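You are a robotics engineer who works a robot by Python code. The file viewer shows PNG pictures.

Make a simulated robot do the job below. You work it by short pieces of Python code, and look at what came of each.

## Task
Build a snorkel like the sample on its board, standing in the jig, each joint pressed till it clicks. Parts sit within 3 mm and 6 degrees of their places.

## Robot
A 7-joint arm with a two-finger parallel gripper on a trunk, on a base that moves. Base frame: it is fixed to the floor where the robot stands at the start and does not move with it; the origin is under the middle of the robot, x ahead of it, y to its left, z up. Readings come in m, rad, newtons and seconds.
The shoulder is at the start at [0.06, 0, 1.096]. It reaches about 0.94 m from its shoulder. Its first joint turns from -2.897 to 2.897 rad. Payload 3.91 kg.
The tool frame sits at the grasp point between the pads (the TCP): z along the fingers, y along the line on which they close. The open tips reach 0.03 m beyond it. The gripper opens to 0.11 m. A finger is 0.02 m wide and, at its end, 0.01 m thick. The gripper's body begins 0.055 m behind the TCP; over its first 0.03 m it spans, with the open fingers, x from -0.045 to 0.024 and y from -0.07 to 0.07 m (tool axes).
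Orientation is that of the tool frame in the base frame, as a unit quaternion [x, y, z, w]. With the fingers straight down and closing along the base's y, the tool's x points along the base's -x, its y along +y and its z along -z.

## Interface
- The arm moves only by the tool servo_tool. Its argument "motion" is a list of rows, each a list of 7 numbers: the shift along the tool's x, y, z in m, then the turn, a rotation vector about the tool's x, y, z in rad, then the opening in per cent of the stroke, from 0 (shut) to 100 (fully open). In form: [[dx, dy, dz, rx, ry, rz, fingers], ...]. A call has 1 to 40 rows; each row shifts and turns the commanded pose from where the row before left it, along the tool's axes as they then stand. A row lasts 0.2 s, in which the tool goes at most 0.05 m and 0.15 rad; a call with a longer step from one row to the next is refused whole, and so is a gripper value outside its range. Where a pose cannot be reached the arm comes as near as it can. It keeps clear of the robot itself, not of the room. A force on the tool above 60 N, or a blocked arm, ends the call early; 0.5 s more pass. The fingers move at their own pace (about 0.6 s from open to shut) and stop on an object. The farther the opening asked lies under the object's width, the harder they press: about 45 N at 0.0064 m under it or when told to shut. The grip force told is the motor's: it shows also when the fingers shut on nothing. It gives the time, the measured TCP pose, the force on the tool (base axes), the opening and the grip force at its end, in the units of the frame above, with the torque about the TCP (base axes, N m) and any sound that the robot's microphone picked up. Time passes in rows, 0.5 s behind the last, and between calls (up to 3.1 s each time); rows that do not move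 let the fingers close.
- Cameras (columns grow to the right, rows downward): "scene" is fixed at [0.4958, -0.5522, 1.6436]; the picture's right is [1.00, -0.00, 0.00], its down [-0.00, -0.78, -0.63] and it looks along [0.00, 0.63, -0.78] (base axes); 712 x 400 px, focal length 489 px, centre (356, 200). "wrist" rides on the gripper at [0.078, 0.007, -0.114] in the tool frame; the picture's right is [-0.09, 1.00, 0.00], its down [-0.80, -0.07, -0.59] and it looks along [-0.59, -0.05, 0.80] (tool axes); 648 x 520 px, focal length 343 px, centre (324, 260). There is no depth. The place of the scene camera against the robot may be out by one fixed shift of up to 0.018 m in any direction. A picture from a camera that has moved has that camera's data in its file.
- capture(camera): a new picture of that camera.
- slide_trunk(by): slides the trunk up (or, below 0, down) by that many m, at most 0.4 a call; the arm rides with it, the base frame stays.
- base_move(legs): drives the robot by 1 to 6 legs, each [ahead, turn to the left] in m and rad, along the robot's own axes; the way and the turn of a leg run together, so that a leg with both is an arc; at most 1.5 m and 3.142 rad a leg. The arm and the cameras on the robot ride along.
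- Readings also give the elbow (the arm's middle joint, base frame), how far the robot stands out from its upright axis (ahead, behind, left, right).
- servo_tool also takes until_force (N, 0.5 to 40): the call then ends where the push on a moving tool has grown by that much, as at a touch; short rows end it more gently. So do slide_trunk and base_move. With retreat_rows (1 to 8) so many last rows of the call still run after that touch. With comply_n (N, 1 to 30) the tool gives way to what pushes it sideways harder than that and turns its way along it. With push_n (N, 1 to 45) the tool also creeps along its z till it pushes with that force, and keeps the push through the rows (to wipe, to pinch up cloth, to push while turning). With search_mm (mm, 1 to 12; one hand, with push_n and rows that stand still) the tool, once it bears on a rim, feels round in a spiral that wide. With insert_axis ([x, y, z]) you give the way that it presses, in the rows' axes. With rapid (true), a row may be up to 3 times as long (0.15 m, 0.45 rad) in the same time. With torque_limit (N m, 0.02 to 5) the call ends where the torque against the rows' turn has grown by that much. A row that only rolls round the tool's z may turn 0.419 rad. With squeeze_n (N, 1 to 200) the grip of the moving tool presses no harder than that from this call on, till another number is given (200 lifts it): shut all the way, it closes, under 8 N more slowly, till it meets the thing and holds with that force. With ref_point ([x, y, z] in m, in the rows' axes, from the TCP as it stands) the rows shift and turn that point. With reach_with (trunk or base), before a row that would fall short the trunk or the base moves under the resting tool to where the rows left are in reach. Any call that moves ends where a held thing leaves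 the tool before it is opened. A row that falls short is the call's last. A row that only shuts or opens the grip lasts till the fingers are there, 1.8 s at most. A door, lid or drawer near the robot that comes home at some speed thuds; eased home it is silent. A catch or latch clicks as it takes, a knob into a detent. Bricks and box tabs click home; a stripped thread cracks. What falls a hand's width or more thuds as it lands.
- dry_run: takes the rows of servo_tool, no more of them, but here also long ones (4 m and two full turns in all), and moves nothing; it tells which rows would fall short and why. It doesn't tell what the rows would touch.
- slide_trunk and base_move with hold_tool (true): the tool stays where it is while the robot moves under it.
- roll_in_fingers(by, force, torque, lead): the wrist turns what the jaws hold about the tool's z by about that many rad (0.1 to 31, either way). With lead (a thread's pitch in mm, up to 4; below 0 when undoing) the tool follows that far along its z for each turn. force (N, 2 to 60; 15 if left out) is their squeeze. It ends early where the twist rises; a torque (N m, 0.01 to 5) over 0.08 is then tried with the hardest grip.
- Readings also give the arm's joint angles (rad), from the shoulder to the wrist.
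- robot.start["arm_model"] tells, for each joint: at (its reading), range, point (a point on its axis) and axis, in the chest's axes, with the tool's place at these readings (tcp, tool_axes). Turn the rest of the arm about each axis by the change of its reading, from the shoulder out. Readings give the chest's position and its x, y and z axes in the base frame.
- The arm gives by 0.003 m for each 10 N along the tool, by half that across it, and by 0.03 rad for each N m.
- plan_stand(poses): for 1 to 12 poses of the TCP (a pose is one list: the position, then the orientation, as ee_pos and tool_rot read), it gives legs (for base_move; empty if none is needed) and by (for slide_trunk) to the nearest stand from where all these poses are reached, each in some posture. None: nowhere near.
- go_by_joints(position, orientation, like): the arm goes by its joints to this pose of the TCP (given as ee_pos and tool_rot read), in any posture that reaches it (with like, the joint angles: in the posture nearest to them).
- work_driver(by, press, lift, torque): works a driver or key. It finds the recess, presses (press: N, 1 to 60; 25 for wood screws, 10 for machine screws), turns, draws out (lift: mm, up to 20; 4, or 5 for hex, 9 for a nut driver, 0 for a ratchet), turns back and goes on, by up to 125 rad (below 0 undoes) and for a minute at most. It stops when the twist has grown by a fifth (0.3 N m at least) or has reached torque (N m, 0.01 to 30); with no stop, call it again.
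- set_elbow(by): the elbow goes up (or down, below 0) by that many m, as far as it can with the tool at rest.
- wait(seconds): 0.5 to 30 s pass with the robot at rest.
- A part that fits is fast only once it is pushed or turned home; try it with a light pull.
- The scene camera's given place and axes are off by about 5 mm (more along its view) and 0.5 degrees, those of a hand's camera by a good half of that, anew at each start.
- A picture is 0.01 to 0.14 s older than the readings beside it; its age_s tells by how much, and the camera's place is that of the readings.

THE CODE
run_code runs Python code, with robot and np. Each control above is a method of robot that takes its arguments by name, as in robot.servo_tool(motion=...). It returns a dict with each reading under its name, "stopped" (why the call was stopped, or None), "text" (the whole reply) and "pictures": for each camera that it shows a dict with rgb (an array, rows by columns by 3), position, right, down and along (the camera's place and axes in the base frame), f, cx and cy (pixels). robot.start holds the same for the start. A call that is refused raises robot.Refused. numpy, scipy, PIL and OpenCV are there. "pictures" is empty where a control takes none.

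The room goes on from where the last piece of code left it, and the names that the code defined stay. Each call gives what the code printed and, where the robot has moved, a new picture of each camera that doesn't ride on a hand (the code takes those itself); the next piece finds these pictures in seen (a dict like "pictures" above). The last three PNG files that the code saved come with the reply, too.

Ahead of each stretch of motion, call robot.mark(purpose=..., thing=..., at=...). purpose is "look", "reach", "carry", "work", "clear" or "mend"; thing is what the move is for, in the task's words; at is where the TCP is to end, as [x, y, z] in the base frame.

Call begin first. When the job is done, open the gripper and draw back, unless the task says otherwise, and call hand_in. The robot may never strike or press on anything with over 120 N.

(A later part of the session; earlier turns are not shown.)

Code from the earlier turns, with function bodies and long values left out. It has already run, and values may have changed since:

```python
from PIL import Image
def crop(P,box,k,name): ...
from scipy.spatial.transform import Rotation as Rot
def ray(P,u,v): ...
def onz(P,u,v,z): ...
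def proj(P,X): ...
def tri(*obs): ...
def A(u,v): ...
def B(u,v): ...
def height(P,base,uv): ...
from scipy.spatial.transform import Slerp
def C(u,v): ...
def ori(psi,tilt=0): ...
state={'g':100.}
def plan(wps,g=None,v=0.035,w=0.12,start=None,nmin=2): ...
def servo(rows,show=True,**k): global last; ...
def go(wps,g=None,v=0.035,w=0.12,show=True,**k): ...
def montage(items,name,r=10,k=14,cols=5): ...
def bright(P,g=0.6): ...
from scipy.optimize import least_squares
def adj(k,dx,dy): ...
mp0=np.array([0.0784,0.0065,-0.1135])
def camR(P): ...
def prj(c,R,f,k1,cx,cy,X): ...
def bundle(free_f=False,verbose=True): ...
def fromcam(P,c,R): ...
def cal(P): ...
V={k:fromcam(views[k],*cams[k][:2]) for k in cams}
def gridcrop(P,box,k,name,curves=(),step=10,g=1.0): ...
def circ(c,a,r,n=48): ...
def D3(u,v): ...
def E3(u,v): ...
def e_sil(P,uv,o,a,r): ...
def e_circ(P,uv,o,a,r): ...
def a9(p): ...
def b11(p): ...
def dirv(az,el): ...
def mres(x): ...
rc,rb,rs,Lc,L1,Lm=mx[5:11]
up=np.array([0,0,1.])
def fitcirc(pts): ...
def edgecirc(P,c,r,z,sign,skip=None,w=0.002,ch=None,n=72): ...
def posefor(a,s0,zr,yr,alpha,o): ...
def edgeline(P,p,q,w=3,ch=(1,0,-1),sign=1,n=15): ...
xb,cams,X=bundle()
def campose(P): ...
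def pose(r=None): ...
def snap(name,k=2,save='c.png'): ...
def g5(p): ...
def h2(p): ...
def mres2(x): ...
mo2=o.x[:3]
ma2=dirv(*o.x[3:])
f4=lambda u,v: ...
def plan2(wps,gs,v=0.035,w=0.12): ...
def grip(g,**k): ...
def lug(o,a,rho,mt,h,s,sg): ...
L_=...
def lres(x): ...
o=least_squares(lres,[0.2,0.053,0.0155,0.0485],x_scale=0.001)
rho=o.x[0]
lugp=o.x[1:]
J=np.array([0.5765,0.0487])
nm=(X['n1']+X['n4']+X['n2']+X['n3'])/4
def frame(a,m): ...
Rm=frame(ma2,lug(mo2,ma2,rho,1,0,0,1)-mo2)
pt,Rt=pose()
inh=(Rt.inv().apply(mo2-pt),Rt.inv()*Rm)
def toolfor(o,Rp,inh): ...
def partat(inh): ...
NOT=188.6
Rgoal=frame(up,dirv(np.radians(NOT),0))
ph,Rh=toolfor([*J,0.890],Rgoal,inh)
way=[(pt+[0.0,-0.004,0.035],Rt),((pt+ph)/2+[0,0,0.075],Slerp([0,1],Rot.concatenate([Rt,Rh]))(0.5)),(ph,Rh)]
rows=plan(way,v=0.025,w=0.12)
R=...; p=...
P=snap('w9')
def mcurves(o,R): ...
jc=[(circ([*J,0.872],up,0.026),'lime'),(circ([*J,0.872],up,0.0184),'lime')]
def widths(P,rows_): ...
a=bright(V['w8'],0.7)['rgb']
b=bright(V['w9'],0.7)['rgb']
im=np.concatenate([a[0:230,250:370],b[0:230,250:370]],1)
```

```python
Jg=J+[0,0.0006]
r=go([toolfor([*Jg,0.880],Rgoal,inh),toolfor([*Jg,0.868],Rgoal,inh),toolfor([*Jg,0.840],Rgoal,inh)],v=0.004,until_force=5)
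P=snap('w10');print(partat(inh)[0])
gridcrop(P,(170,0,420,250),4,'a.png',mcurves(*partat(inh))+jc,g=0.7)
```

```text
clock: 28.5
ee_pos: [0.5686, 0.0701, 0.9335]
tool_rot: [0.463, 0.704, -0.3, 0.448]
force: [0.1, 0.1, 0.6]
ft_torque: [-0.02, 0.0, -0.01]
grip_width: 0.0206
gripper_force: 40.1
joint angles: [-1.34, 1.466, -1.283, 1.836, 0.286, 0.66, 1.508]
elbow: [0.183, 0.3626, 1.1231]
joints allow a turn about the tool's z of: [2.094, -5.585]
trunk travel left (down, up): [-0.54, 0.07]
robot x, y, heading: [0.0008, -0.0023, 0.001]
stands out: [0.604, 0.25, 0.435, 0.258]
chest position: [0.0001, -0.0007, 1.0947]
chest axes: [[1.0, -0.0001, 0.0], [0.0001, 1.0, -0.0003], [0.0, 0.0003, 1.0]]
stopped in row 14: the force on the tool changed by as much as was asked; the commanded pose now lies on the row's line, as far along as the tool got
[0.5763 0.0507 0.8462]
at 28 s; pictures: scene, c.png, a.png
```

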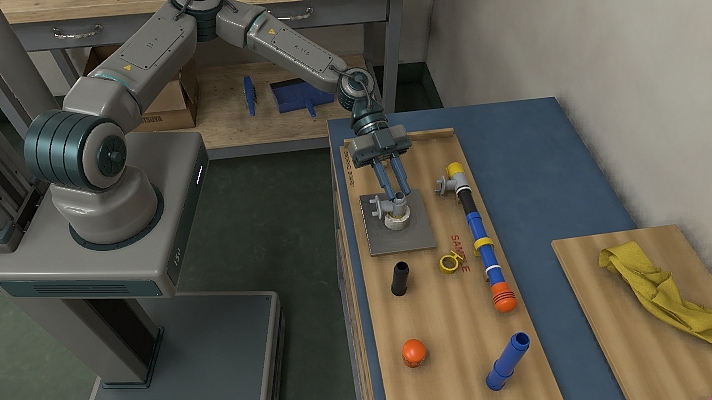

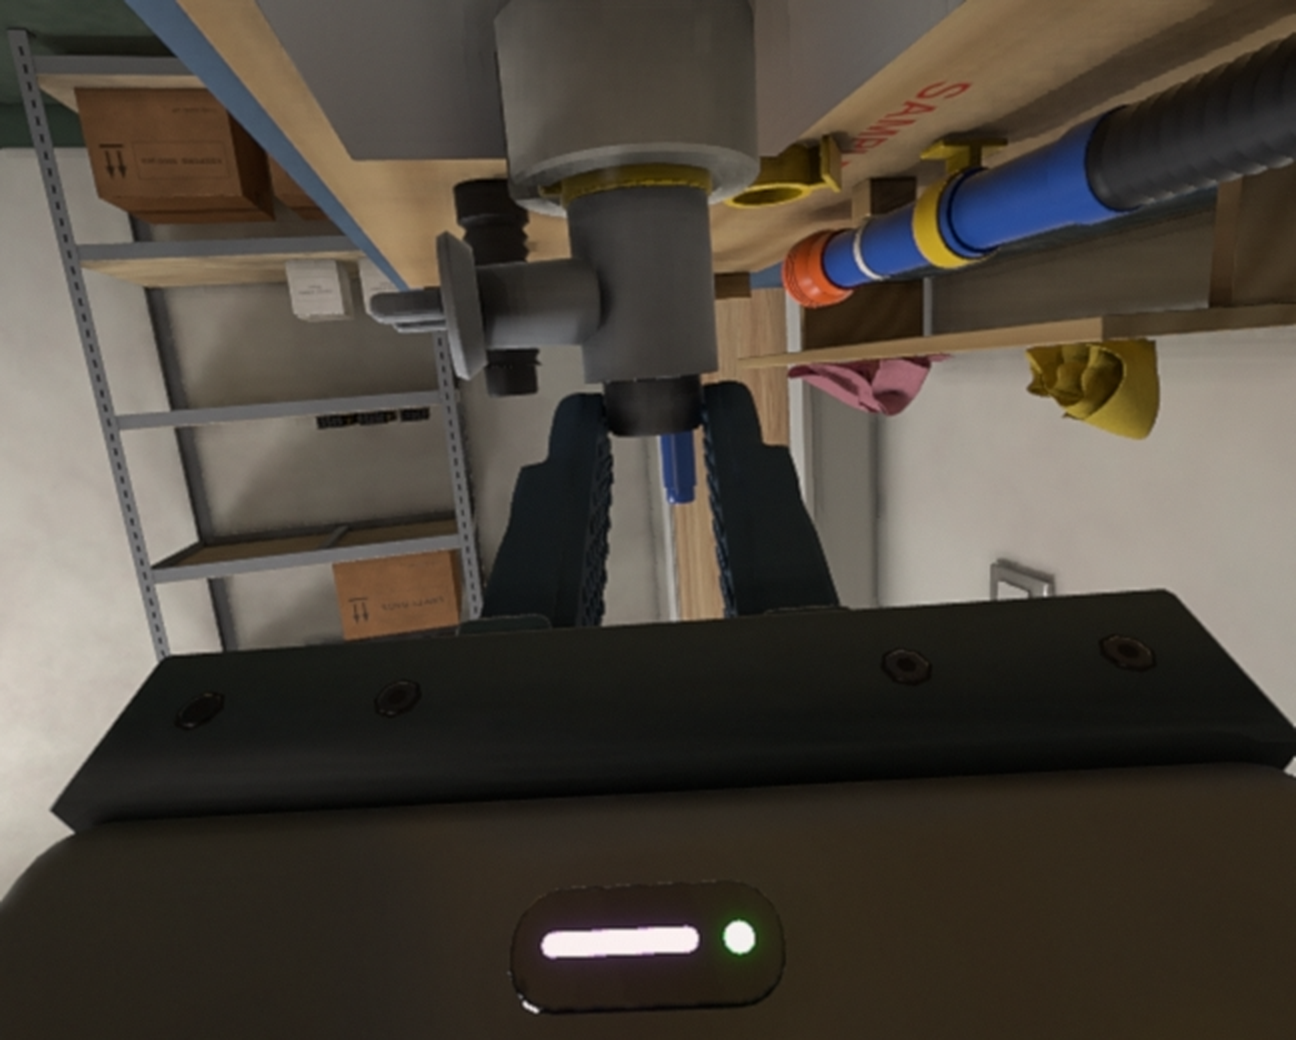

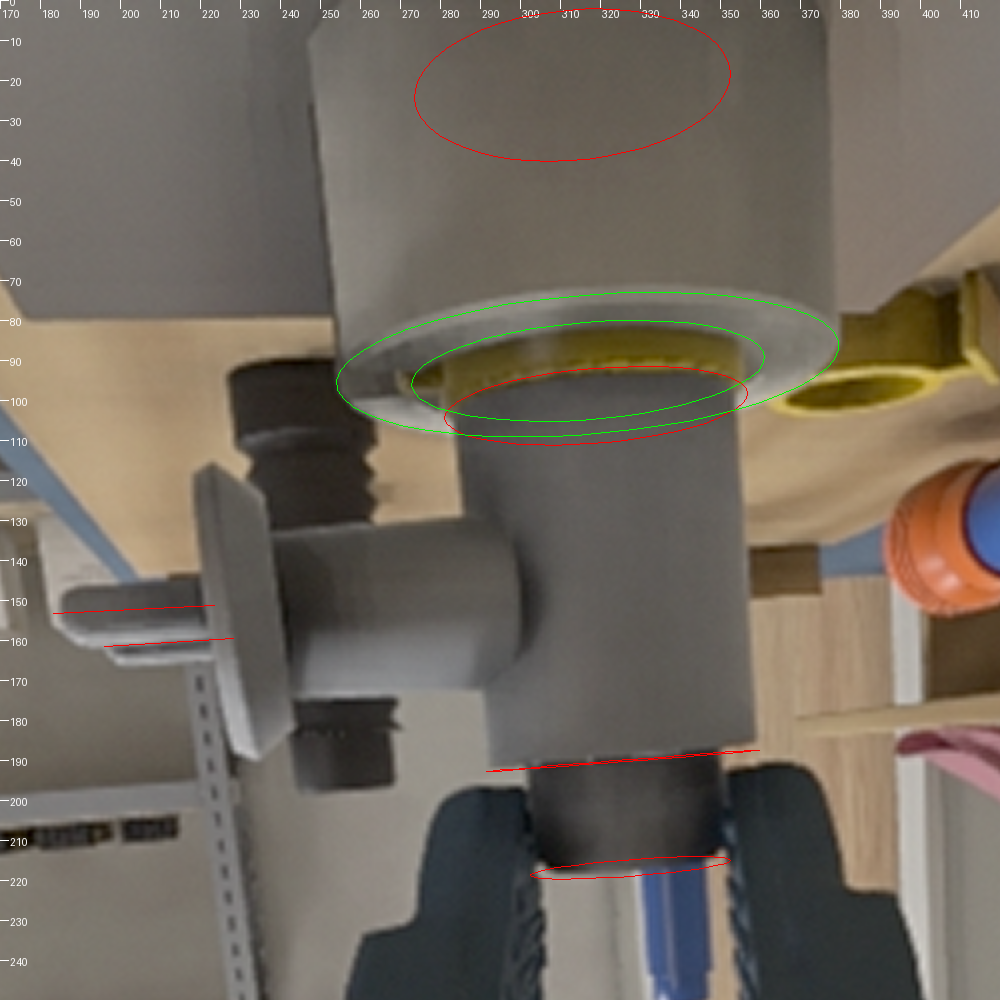

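```python
V['s10']=cal(seen['scene'])
p,R=pose()
robot.mark(purpose='work',thing='mouthpiece',at=(p-[0,0,0.003]).tolist())
def line(d,step,g=None,R=None):
    R=R or pose()[1];d=np.array(d,float);n=max(1,int(np.ceil(np.linalg.norm(d)/step)));return [[*map(float,R.inv().apply(d/n)),0.,0.,0.,float(state['g'] if g is None else g)] for _ in range(n)]
r=servo(line([0,-0.0005,-0.008],0.001),until_force=14)
P=snap('w11');print(partat(inh)[0])
gridcrop(P,(170,0,420,250),4,'a.png',mcurves(*partat(inh))+jc,g=0.7)
```

```text
clock: 30.6
ee_pos: [0.5668, 0.0705, 0.933]
tool_rot: [0.46, 0.702, -0.3, 0.453]
force: [0.2, 0.9, 3.1]
ft_torque: [-0.07, -0.12, 0.04]
grip_width: 0.0206
gripper_force: 40.3
joint angles: [-1.347, 1.475, -1.285, 1.84, 0.286, 0.654, 1.515]
elbow: [0.1803, 0.3619, 1.1191]
joints allow a turn about the tool's z of: [1.92, -5.585]
trunk travel left (down, up): [-0.54, 0.07]
robot x, y, heading: [0.0008, -0.0023, 0.001]
stands out: [0.603, 0.25, 0.436, 0.258]
chest position: [-0.0, -0.0006, 1.0946]
chest axes: [[1.0, -0.0003, 0.0001], [0.0003, 1.0, -0.0004], [-0.0001, 0.0004, 1.0]]
stopped in row 8: the force on the tool changed by as much as was asked; the commanded pose now lies on the row's line, as far along as the tool got
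[0.5755 0.0501 0.8457]
at 31 s; pictures: scene, c.png, a.png
```

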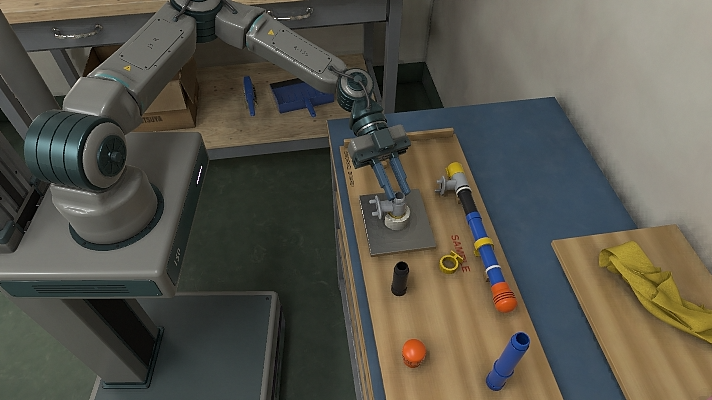

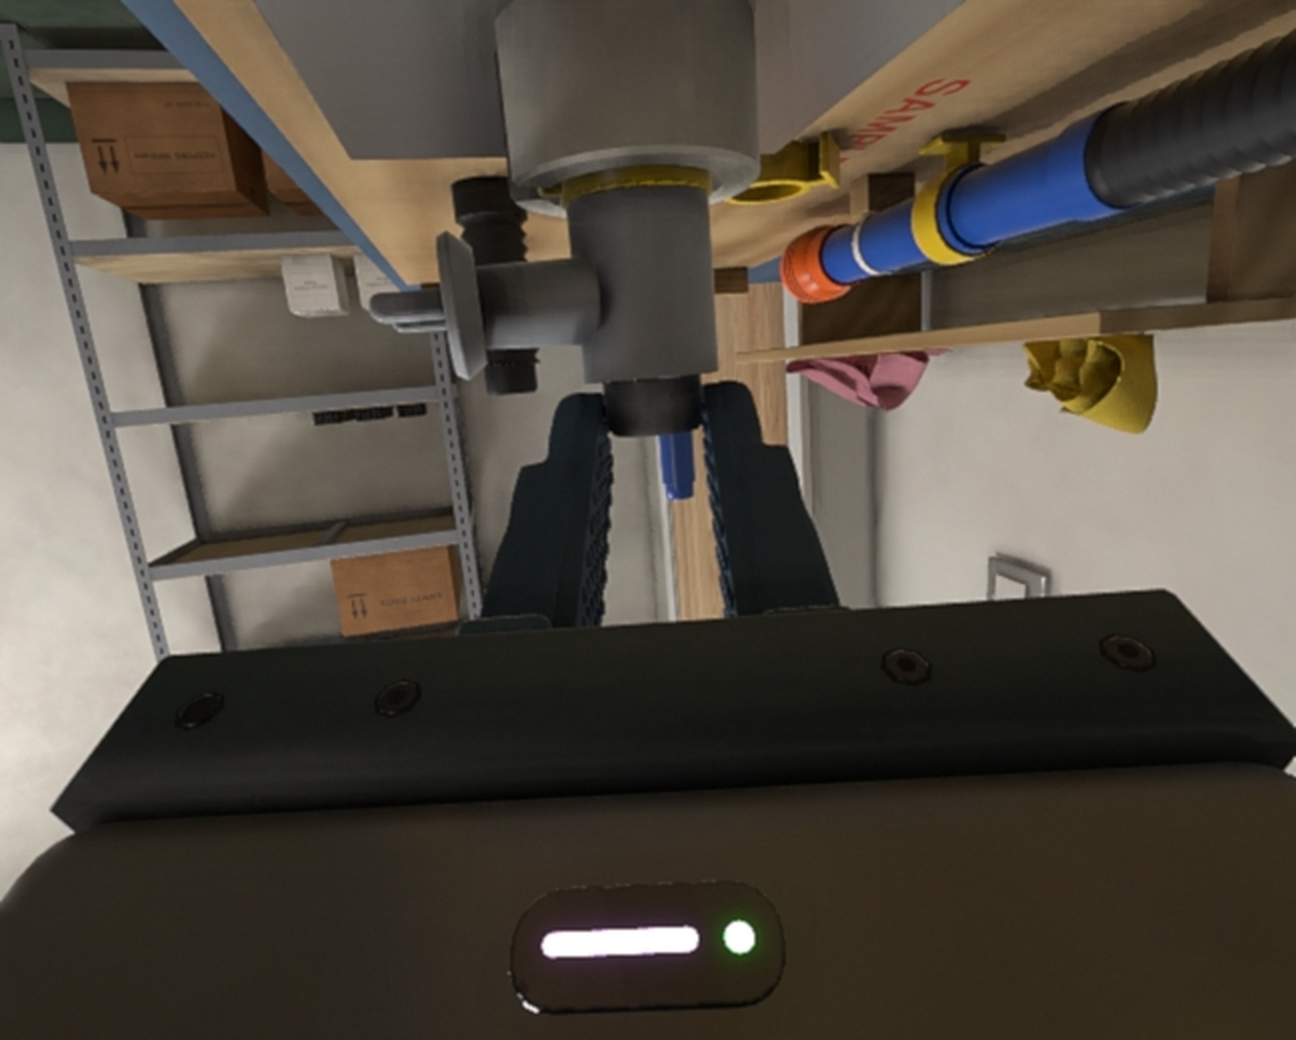

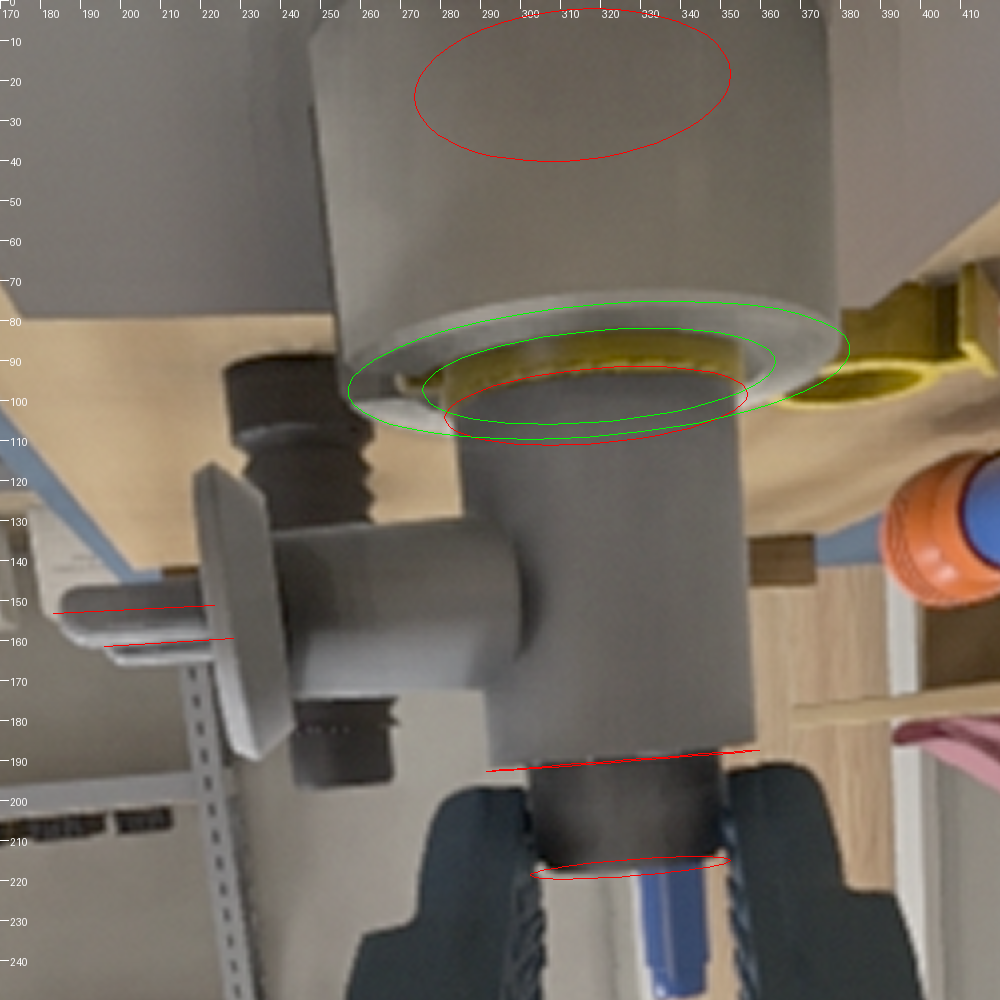

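```python
print('n4 bottom',tri((V['w1'],390+600/9,110+228/9),(V['w2'],280+810/8,10+421/8)))
for z in(0.8431,0.846): print(z,onz(V['w11'],176,79.3,z),onz(V['w10'],176.3,79.5,z))
gridcrop(V['w11'],(230,0,400,120),7,'a.png',[(circ([*J,0.8431],up,0.026),'red'),(circ([*J,0.846],up,0.026),'cyan')]+jc,g=0.7)
gridcrop(V['w10'],(430,50,570,150),9,'b.png',g=0.7)
gridcrop(V['w2'],(0,0,130,100),9,'c.png',g=0.7)
```

```text
n4 bottom (array([0.5504, 0.0513, 0.8441]), [array([ 0.3, -0.2]), array([-0.4, -0.2])])
0.8431 [ 0.5223 -0.035   0.8431] [ 0.5229 -0.0354  0.8431]
0.846 [ 0.5221 -0.0249  0.846 ] [ 0.5228 -0.0256  0.846 ]
at 31 s; pictures: a.png, b.png, c.png
```

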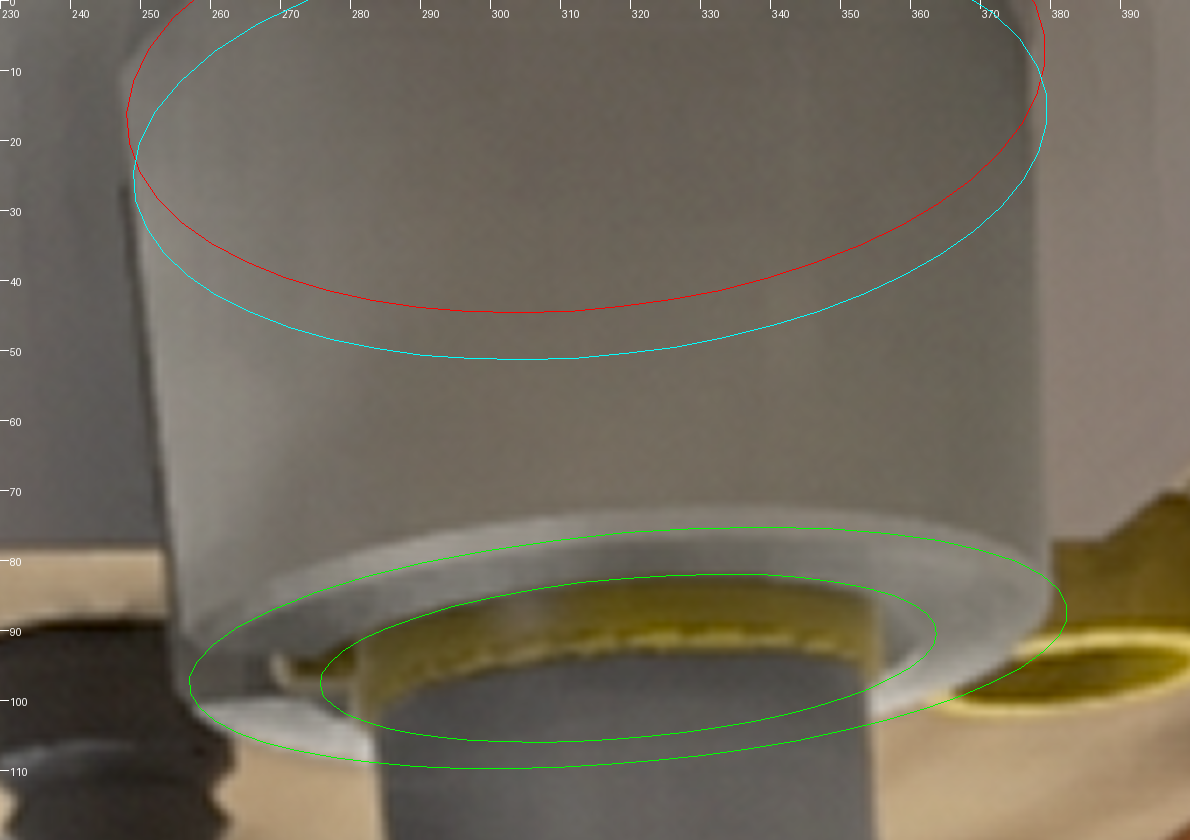

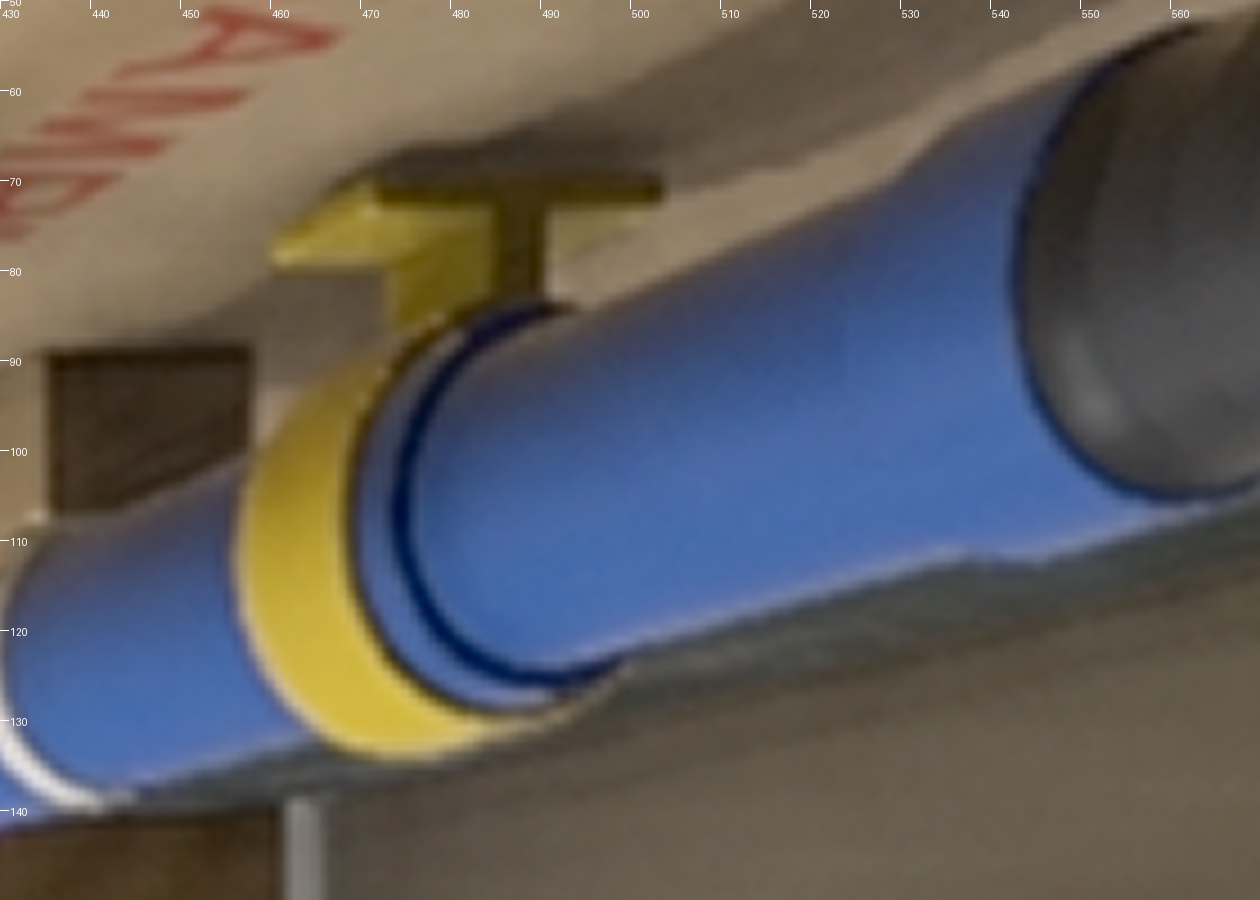

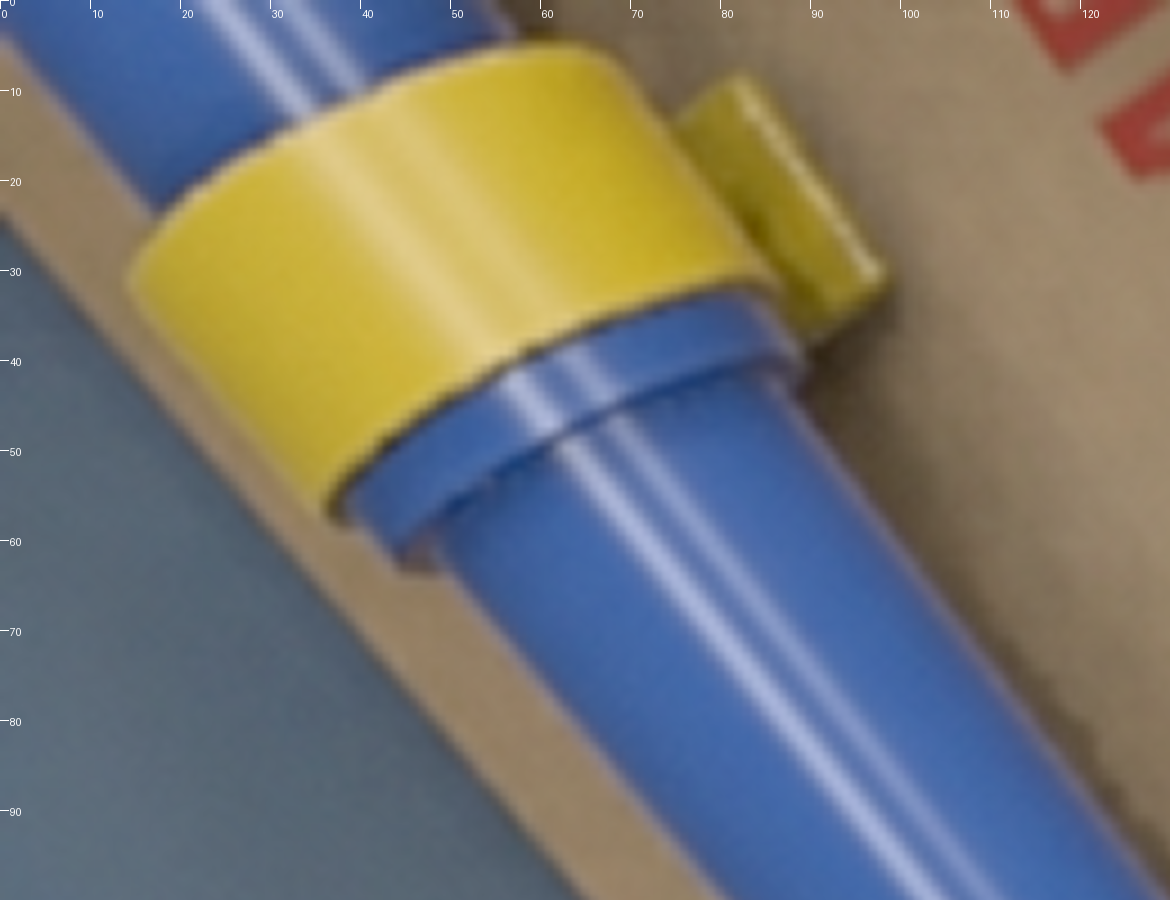

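```python
gridcrop(V['w2'],(200,180,290,290),9,'a.png',g=0.7);gridcrop(V['w1'],(410,240,500,310),11,'b.png',g=0.7);gridcrop(V['w1'],(230,60,340,250),6,'c.png',g=0.55)
```

```text
at 31 s; pictures: a.png, b.png, c.png
```

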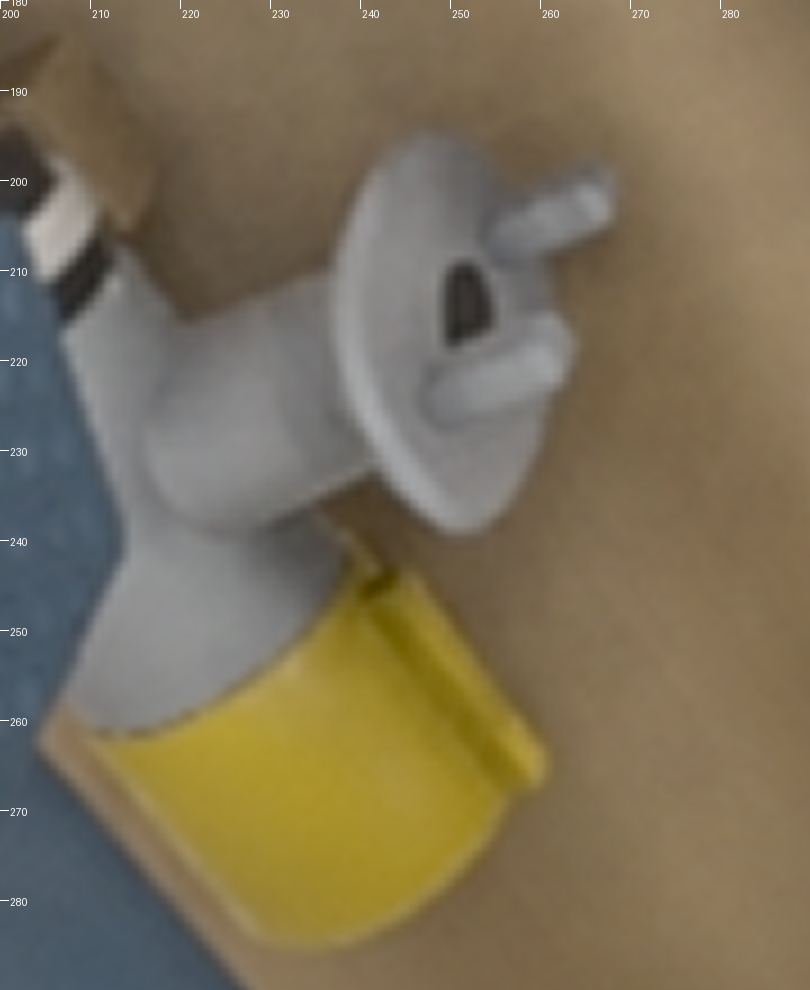

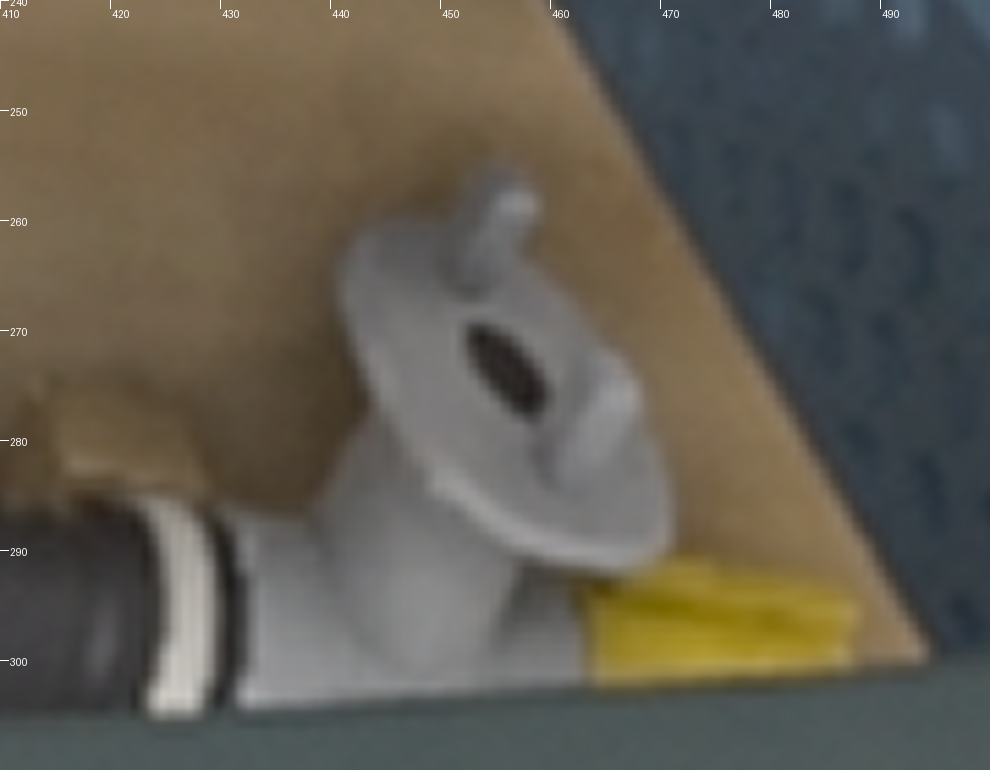

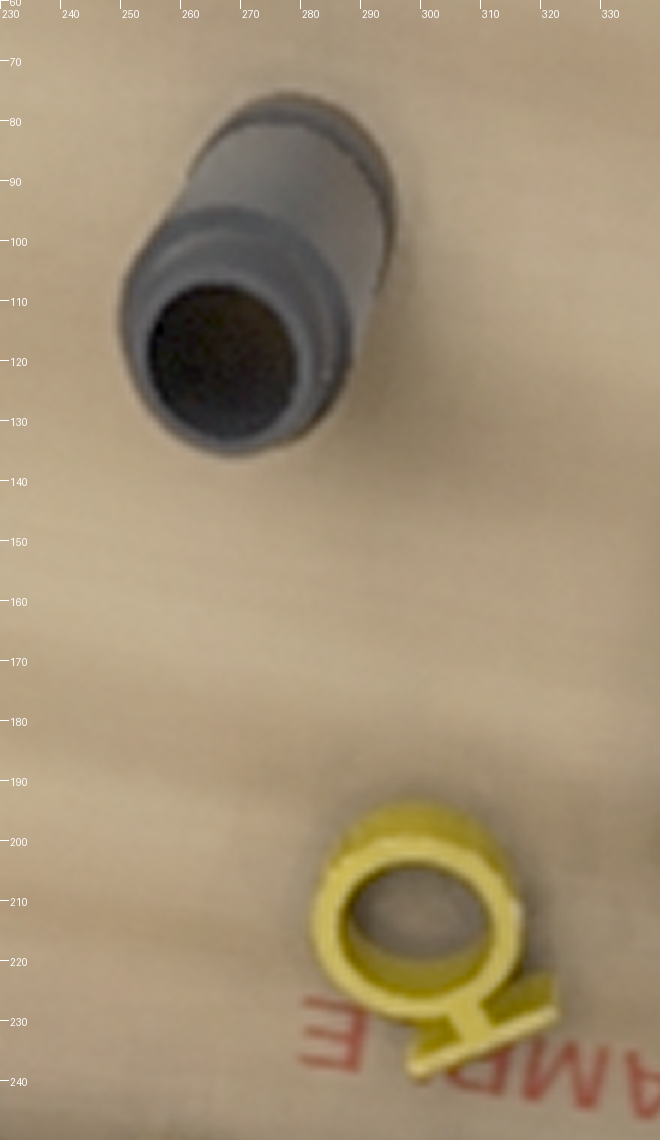

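```python
q2=lambda u,v:(200+u/9,180+v/9);q1=lambda u,v:(410+u/11,240+v/11);qs=lambda u,v:(425+u/16,150+v/16)
t=tri((V['w2'],*q2(552,350)),(V['w1'],*q1(612,380)),(V['s'],*qs(195,500)));l=tri((V['w2'],*q2(600,195)),(V['w1'],*q1(512,188)),(V['s'],*qs(165,655)));h=tri((V['w2'],*q2(468,305)),(V['w1'],*q1(507,372)),(V['s'],*qs(262,572)))
print(t,l,h,sep='\n');bx=dirv(np.radians(8.6),0);d=t[0]-l[0];print('lug line lean',np.degrees(np.arctan2(d@bx,d[2])))
# clip tab of the sample, front face
c1=tri((V['w10'],430+372/9,50+190/9),(V['w2'],885/9,275/9));print(c1)
by=np.cross(up,bx)
def onplane(P,uv,p0,n): o,d=ray(P,*uv);return o+d*((p0-o)@n)/(d@n)
e1=onplane(V['w10'],(430+372/9,50+190/9),c1[0],by);e2=onplane(V['w10'],(430+663/9,50+188/9),c1[0],by);print(e1,e2,'tab tilt',np.degrees(np.arctan2((e2-e1)[2],(e2-e1)@bx)))
print('clip from lug along axis',(t[0]-c1[0])@by+0.0486)
# black tube
def bres(x):
    o=np.array([x[0],x[1],x[2]]);r1,rs_,H1,H=x[3:7];r=[]
    P=V['w1'];f=lambda u,v:(230+u/6,60+v/6)
    r+=list(proj(P,o+up*H)-f(223,361))+[e_circ(P,f(*p),o,up,r1) for p in[(290,92),(360,127),(235,115)]]+[e_circ(P,f(*p),o+up*H1,up,x[7]) for p in[(119,310),(235,208),(352,335)]]
    r+=list(proj(V['s'],o+up*H)-B(312,155))+[e_circ(V['s'],B(295,335),o,up,r1)]
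    P=V['w10'];f=lambda u,v:(170+u/4,v/4)
    r+=[e_sil(P,f(229,390),o,up,r1),e_sil(P,f(376,425),o,up,r1),e_circ(P,f(300,358),o,up,r1),e_sil(P,f(296,760),o,up,rs_),e_sil(P,f(394,760),o,up,rs_),(proj(P,o+up*H)[1]-789/4),proj(P,o+up*H1)[1]-729/4,e_sil(P,f(401,724),o,up,x[7])]
    P=V['w9']
    r+=[e_sil(P,f(197,130),o,up,r1),e_sil(P,f(352,160),o,up,r1),e_circ(P,f(270,87),o,up,r1)]
    return np.array(r)
o=least_squares(bres,[0.5733,-0.1038,0.833,0.015,0.011,0.07,0.082,0.014],x_scale=0.001,loss='soft_l1');print(o.x,o.fun.round(1));bk=o.x
print('blue top',tri((V['w10'],679/2,501/2),(V['s'],*B(1032,592))))
```

```text
(array([0.6633, 0.1226, 0.8772]), [array([ 0.1, -0.3]), array([0.6, 0.5]), array([0.1, 0.2])])
(array([0.6637, 0.1234, 0.8457]), [array([ 0.3, -0.5]), array([0.4, 0.3]), array([0.2, 0.1])])
(array([0.6739, 0.1229, 0.8631]), [array([ 0.1, -0.2]), array([0.3, 0.2]), array([0.1, 0.1])])
lug line lean -0.9462364486675139
(array([ 0.7258, -0.0218,  0.8347]), [array([0.5, 0.1]), array([ 0.2, -0.5])])
[ 0.7254 -0.0219  0.8347] [ 0.7523 -0.0178  0.8347] tab tilt 0.08217206709692129
clip from lug along axis 0.20075726525857227
[ 0.5735 -0.1038  0.8322  0.014   0.0101  0.069   0.0816  0.013 ] [ 0.  -0.5  0.3  0.4  0.2  0.7  0.4  0.2  0.1  0.6  0.5  0.4 -0.3  0.2 -0.2  0.2  0.3  0.2 -0.5  0.6 -0.1  0.3]
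blue top (array([ 0.7188, -0.274 ,  1.0031]), [array([0.8, 0.3]), array([-0.8,  0.6])])
at 31 s; pictures: none, as the robot has not moved
```

```python
p,R=pose();zb=0.8325
BK=np.array([0.5735,-0.1038])
hov=(np.array([*BK,0.955]),ori(180))
back=(p-R.apply([0,0,0.018])+[0,0,0.03],R)
mid=(np.array([0.572,0.0,1.005]),Slerp([0,1],Rot.concatenate([R,ori(180)]))(0.6))
robot.mark(purpose='clear',thing='mouthpiece',at=back[0].tolist())
grip(35,show=False)
rows=plan2([back,mid,hov],[40,50,50],v=0.03)
print(robot.dry_run(motion=rows)['text'])
p,R=pose()
for r in rows:
    p=p+R.apply(r[:3]);R=R*Rot.from_rotvec(r[3:6]);print(p+R.apply([0.01,0,0.03]),end=' ')
```

```text
every row is in reach
[0.5751 0.0524 0.9213] [0.5708 0.0612 0.9414] [0.5699 0.0638 0.9529] [0.5705 0.0615 0.9588] [0.5714 0.0559 0.9637] [0.5725 0.0476 0.9676] [0.5734 0.0373 0.9705] [0.5741 0.0257 0.9726] [0.5744 0.0132 0.9738] [0.5739 0.0005 0.9742] [ 0.5727 -0.012   0.9735] [ 0.5712 -0.0265  0.9692] [ 0.5695 -0.0434  0.9614] [ 0.5677 -0.0621  0.951 ] [ 0.5657 -0.0824  0.9385] [ 0.5642 -0.0965  0.9296] [ 0.5635 -0.1038  0.925 ]
at 31 s; pictures: scene
```

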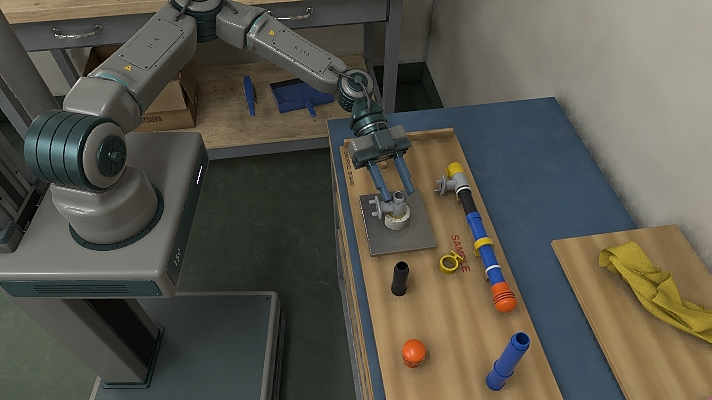

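```python
hov=(np.array([*BK,0.97]),ori(180))
mid=(np.array([0.572,0.0,1.01]),mid[1])
robot.mark(purpose='reach',thing='black tube',at=[*BK.tolist(),0.888])
servo(plan2([back,mid,hov],[40,50,50],v=0.03))
P=snap('w12')
bcur=lambda o:[circ(o,up,0.014),circ(o+up*0.069,up,0.013),circ(o+up*0.0816,up,0.0105)]
gridcrop(P,(240,80,420,260),6,'a.png',bcur(np.array([*BK,zb])),g=0.6)
```

```text
clock: 35.0
ee_pos: [0.5716, -0.1019, 0.971]
tool_rot: [0.003, 1.0, 0.002, 0.0]
force: [0.5, -0.9, -1.0]
ft_torque: [0.04, -0.03, 0.04]
grip_width: 0.0546
gripper_force: 0.0
joint angles: [-0.045, 0.613, -0.332, 1.742, 0.264, 0.833, -0.403]
elbow: [0.3075, 0.0009, 1.3861]
joints allow a turn about the tool's z of: [4.014, -3.665]
trunk travel left (down, up): [-0.54, 0.07]
robot x, y, heading: [0.0008, -0.0023, 0.001]
stands out: [0.629, 0.25, 0.258, 0.258]
chest position: [0.0002, -0.0009, 1.0947]
chest axes: [[1.0, -0.0001, -0.0001], [0.0001, 1.0, -0.0001], [0.0001, 0.0001, 1.0]]
at 35 s; pictures: scene, c.png, a.png
```

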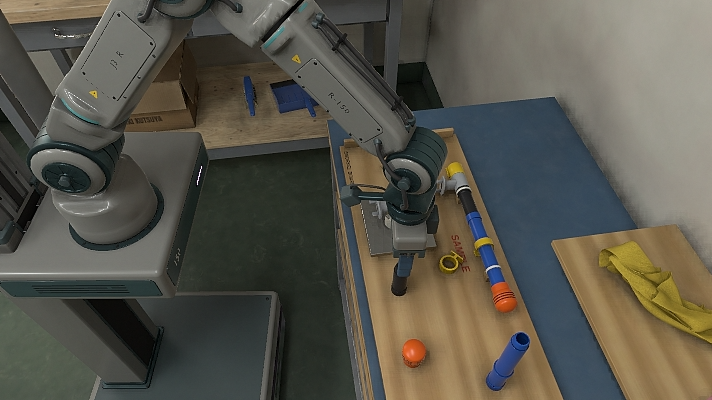

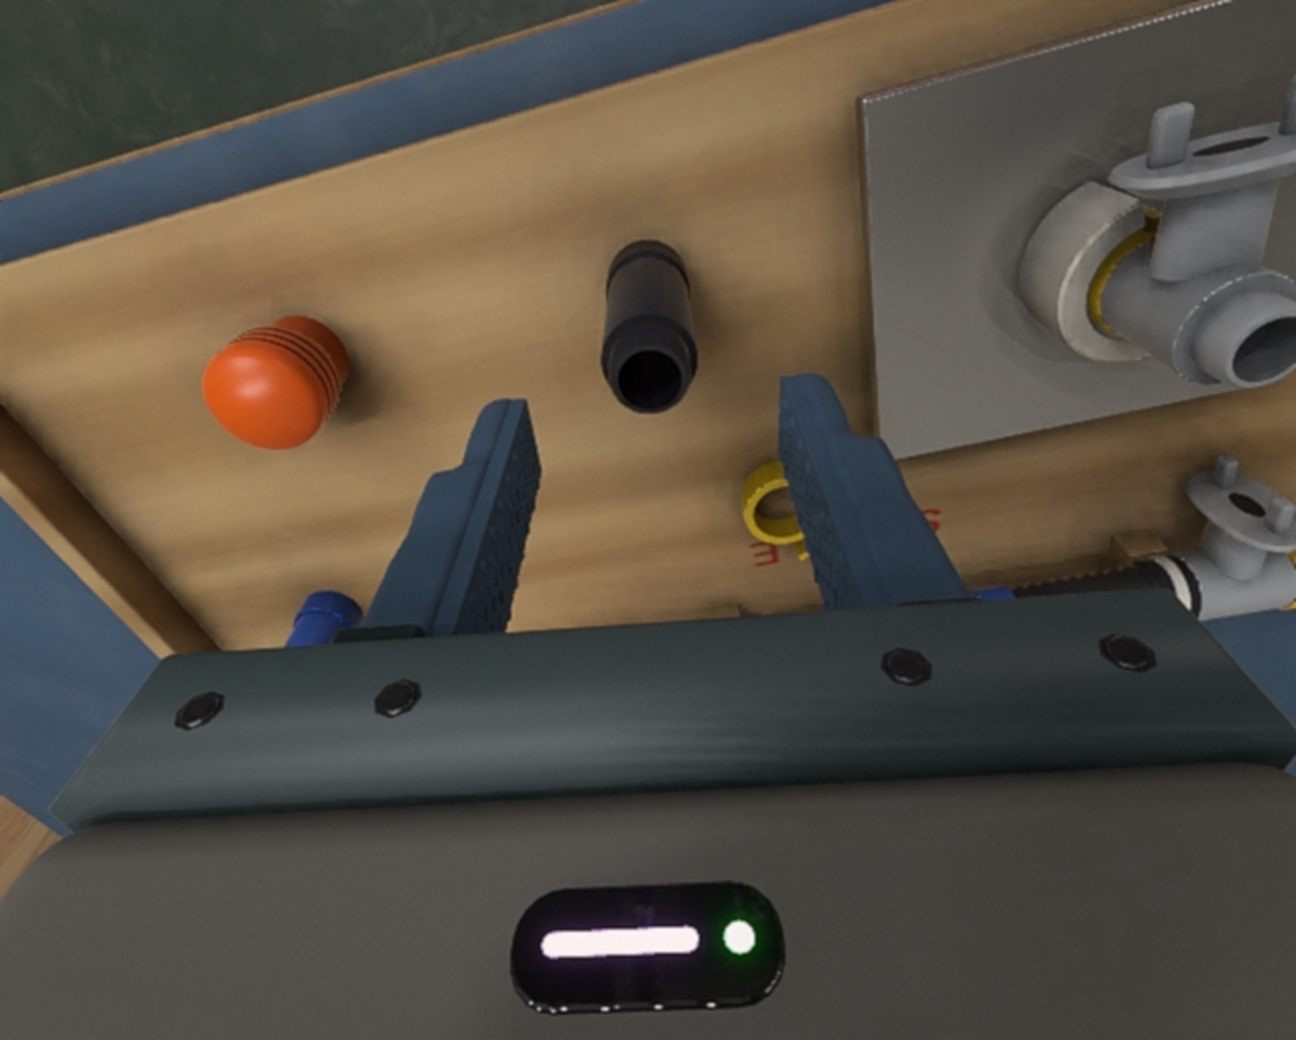

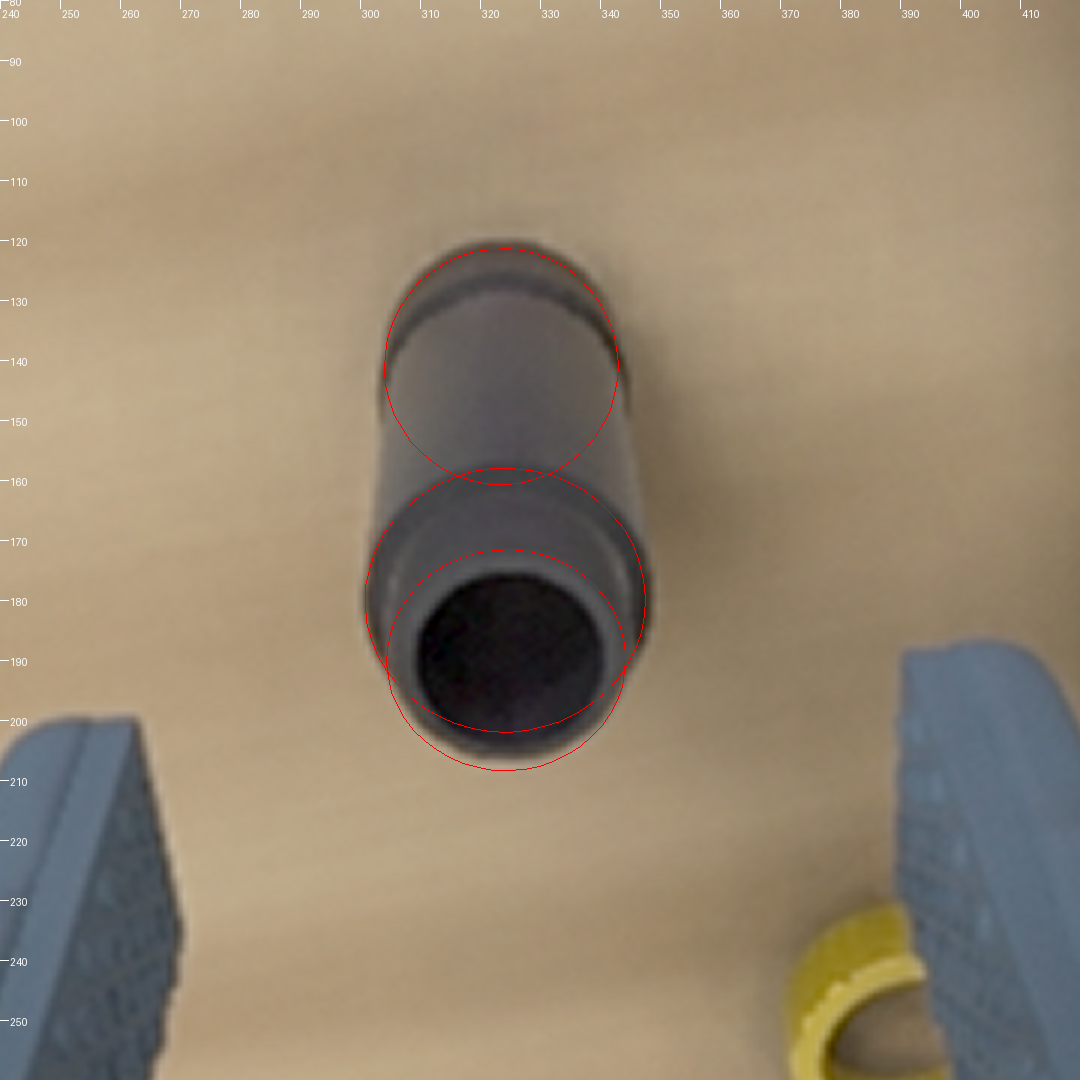

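```python
BK=np.array([0.573,-0.1036])
go([([*BK,0.925],ori(180)),([*BK,0.890],ori(180))],g=40,v=0.02,show=False)
grip(0,squeeze_n=45)
P=snap('w13');gridcrop(P,(240,80,420,300),5,'a.png',bcur(np.array([*BK,zb])),g=0.6);print(pose()[0],pose()[1].as_matrix())
```

```text
clock: 37.4
ee_pos: [0.5733, -0.1047, 0.888]
tool_rot: [-0.003, 1.0, -0.001, -0.001]
force: [-0.1, -0.5, 0.4]
mean force: [-0.23, -0.09, -0.3]
ft_torque: [0.01, 0.01, -0.02]
grip_width: 0.0257
gripper_force: 45.0
joint angles: [-0.005, 0.757, -0.276, 1.761, 0.304, 0.667, -0.445]
elbow: [0.3471, -0.008, 1.3445]
joints allow a turn about the tool's z of: [4.014, -3.665]
trunk travel left (down, up): [-0.54, 0.07]
robot x, y, heading: [0.0008, -0.0023, 0.001]
stands out: [0.632, 0.25, 0.258, 0.258]
chest position: [0.0002, -0.0009, 1.0947]
chest axes: [[1.0, 0.0, -0.0001], [0.0, 1.0, 0.0], [0.0001, 0.0, 1.0]]
[ 0.5737 -0.1042  0.8884] [[-1.     -0.0046 -0.0011]
 [-0.0046  1.     -0.0016]
 [ 0.0011 -0.0016 -1.    ]]
at 37 s; pictures: scene, c.png, a.png
```

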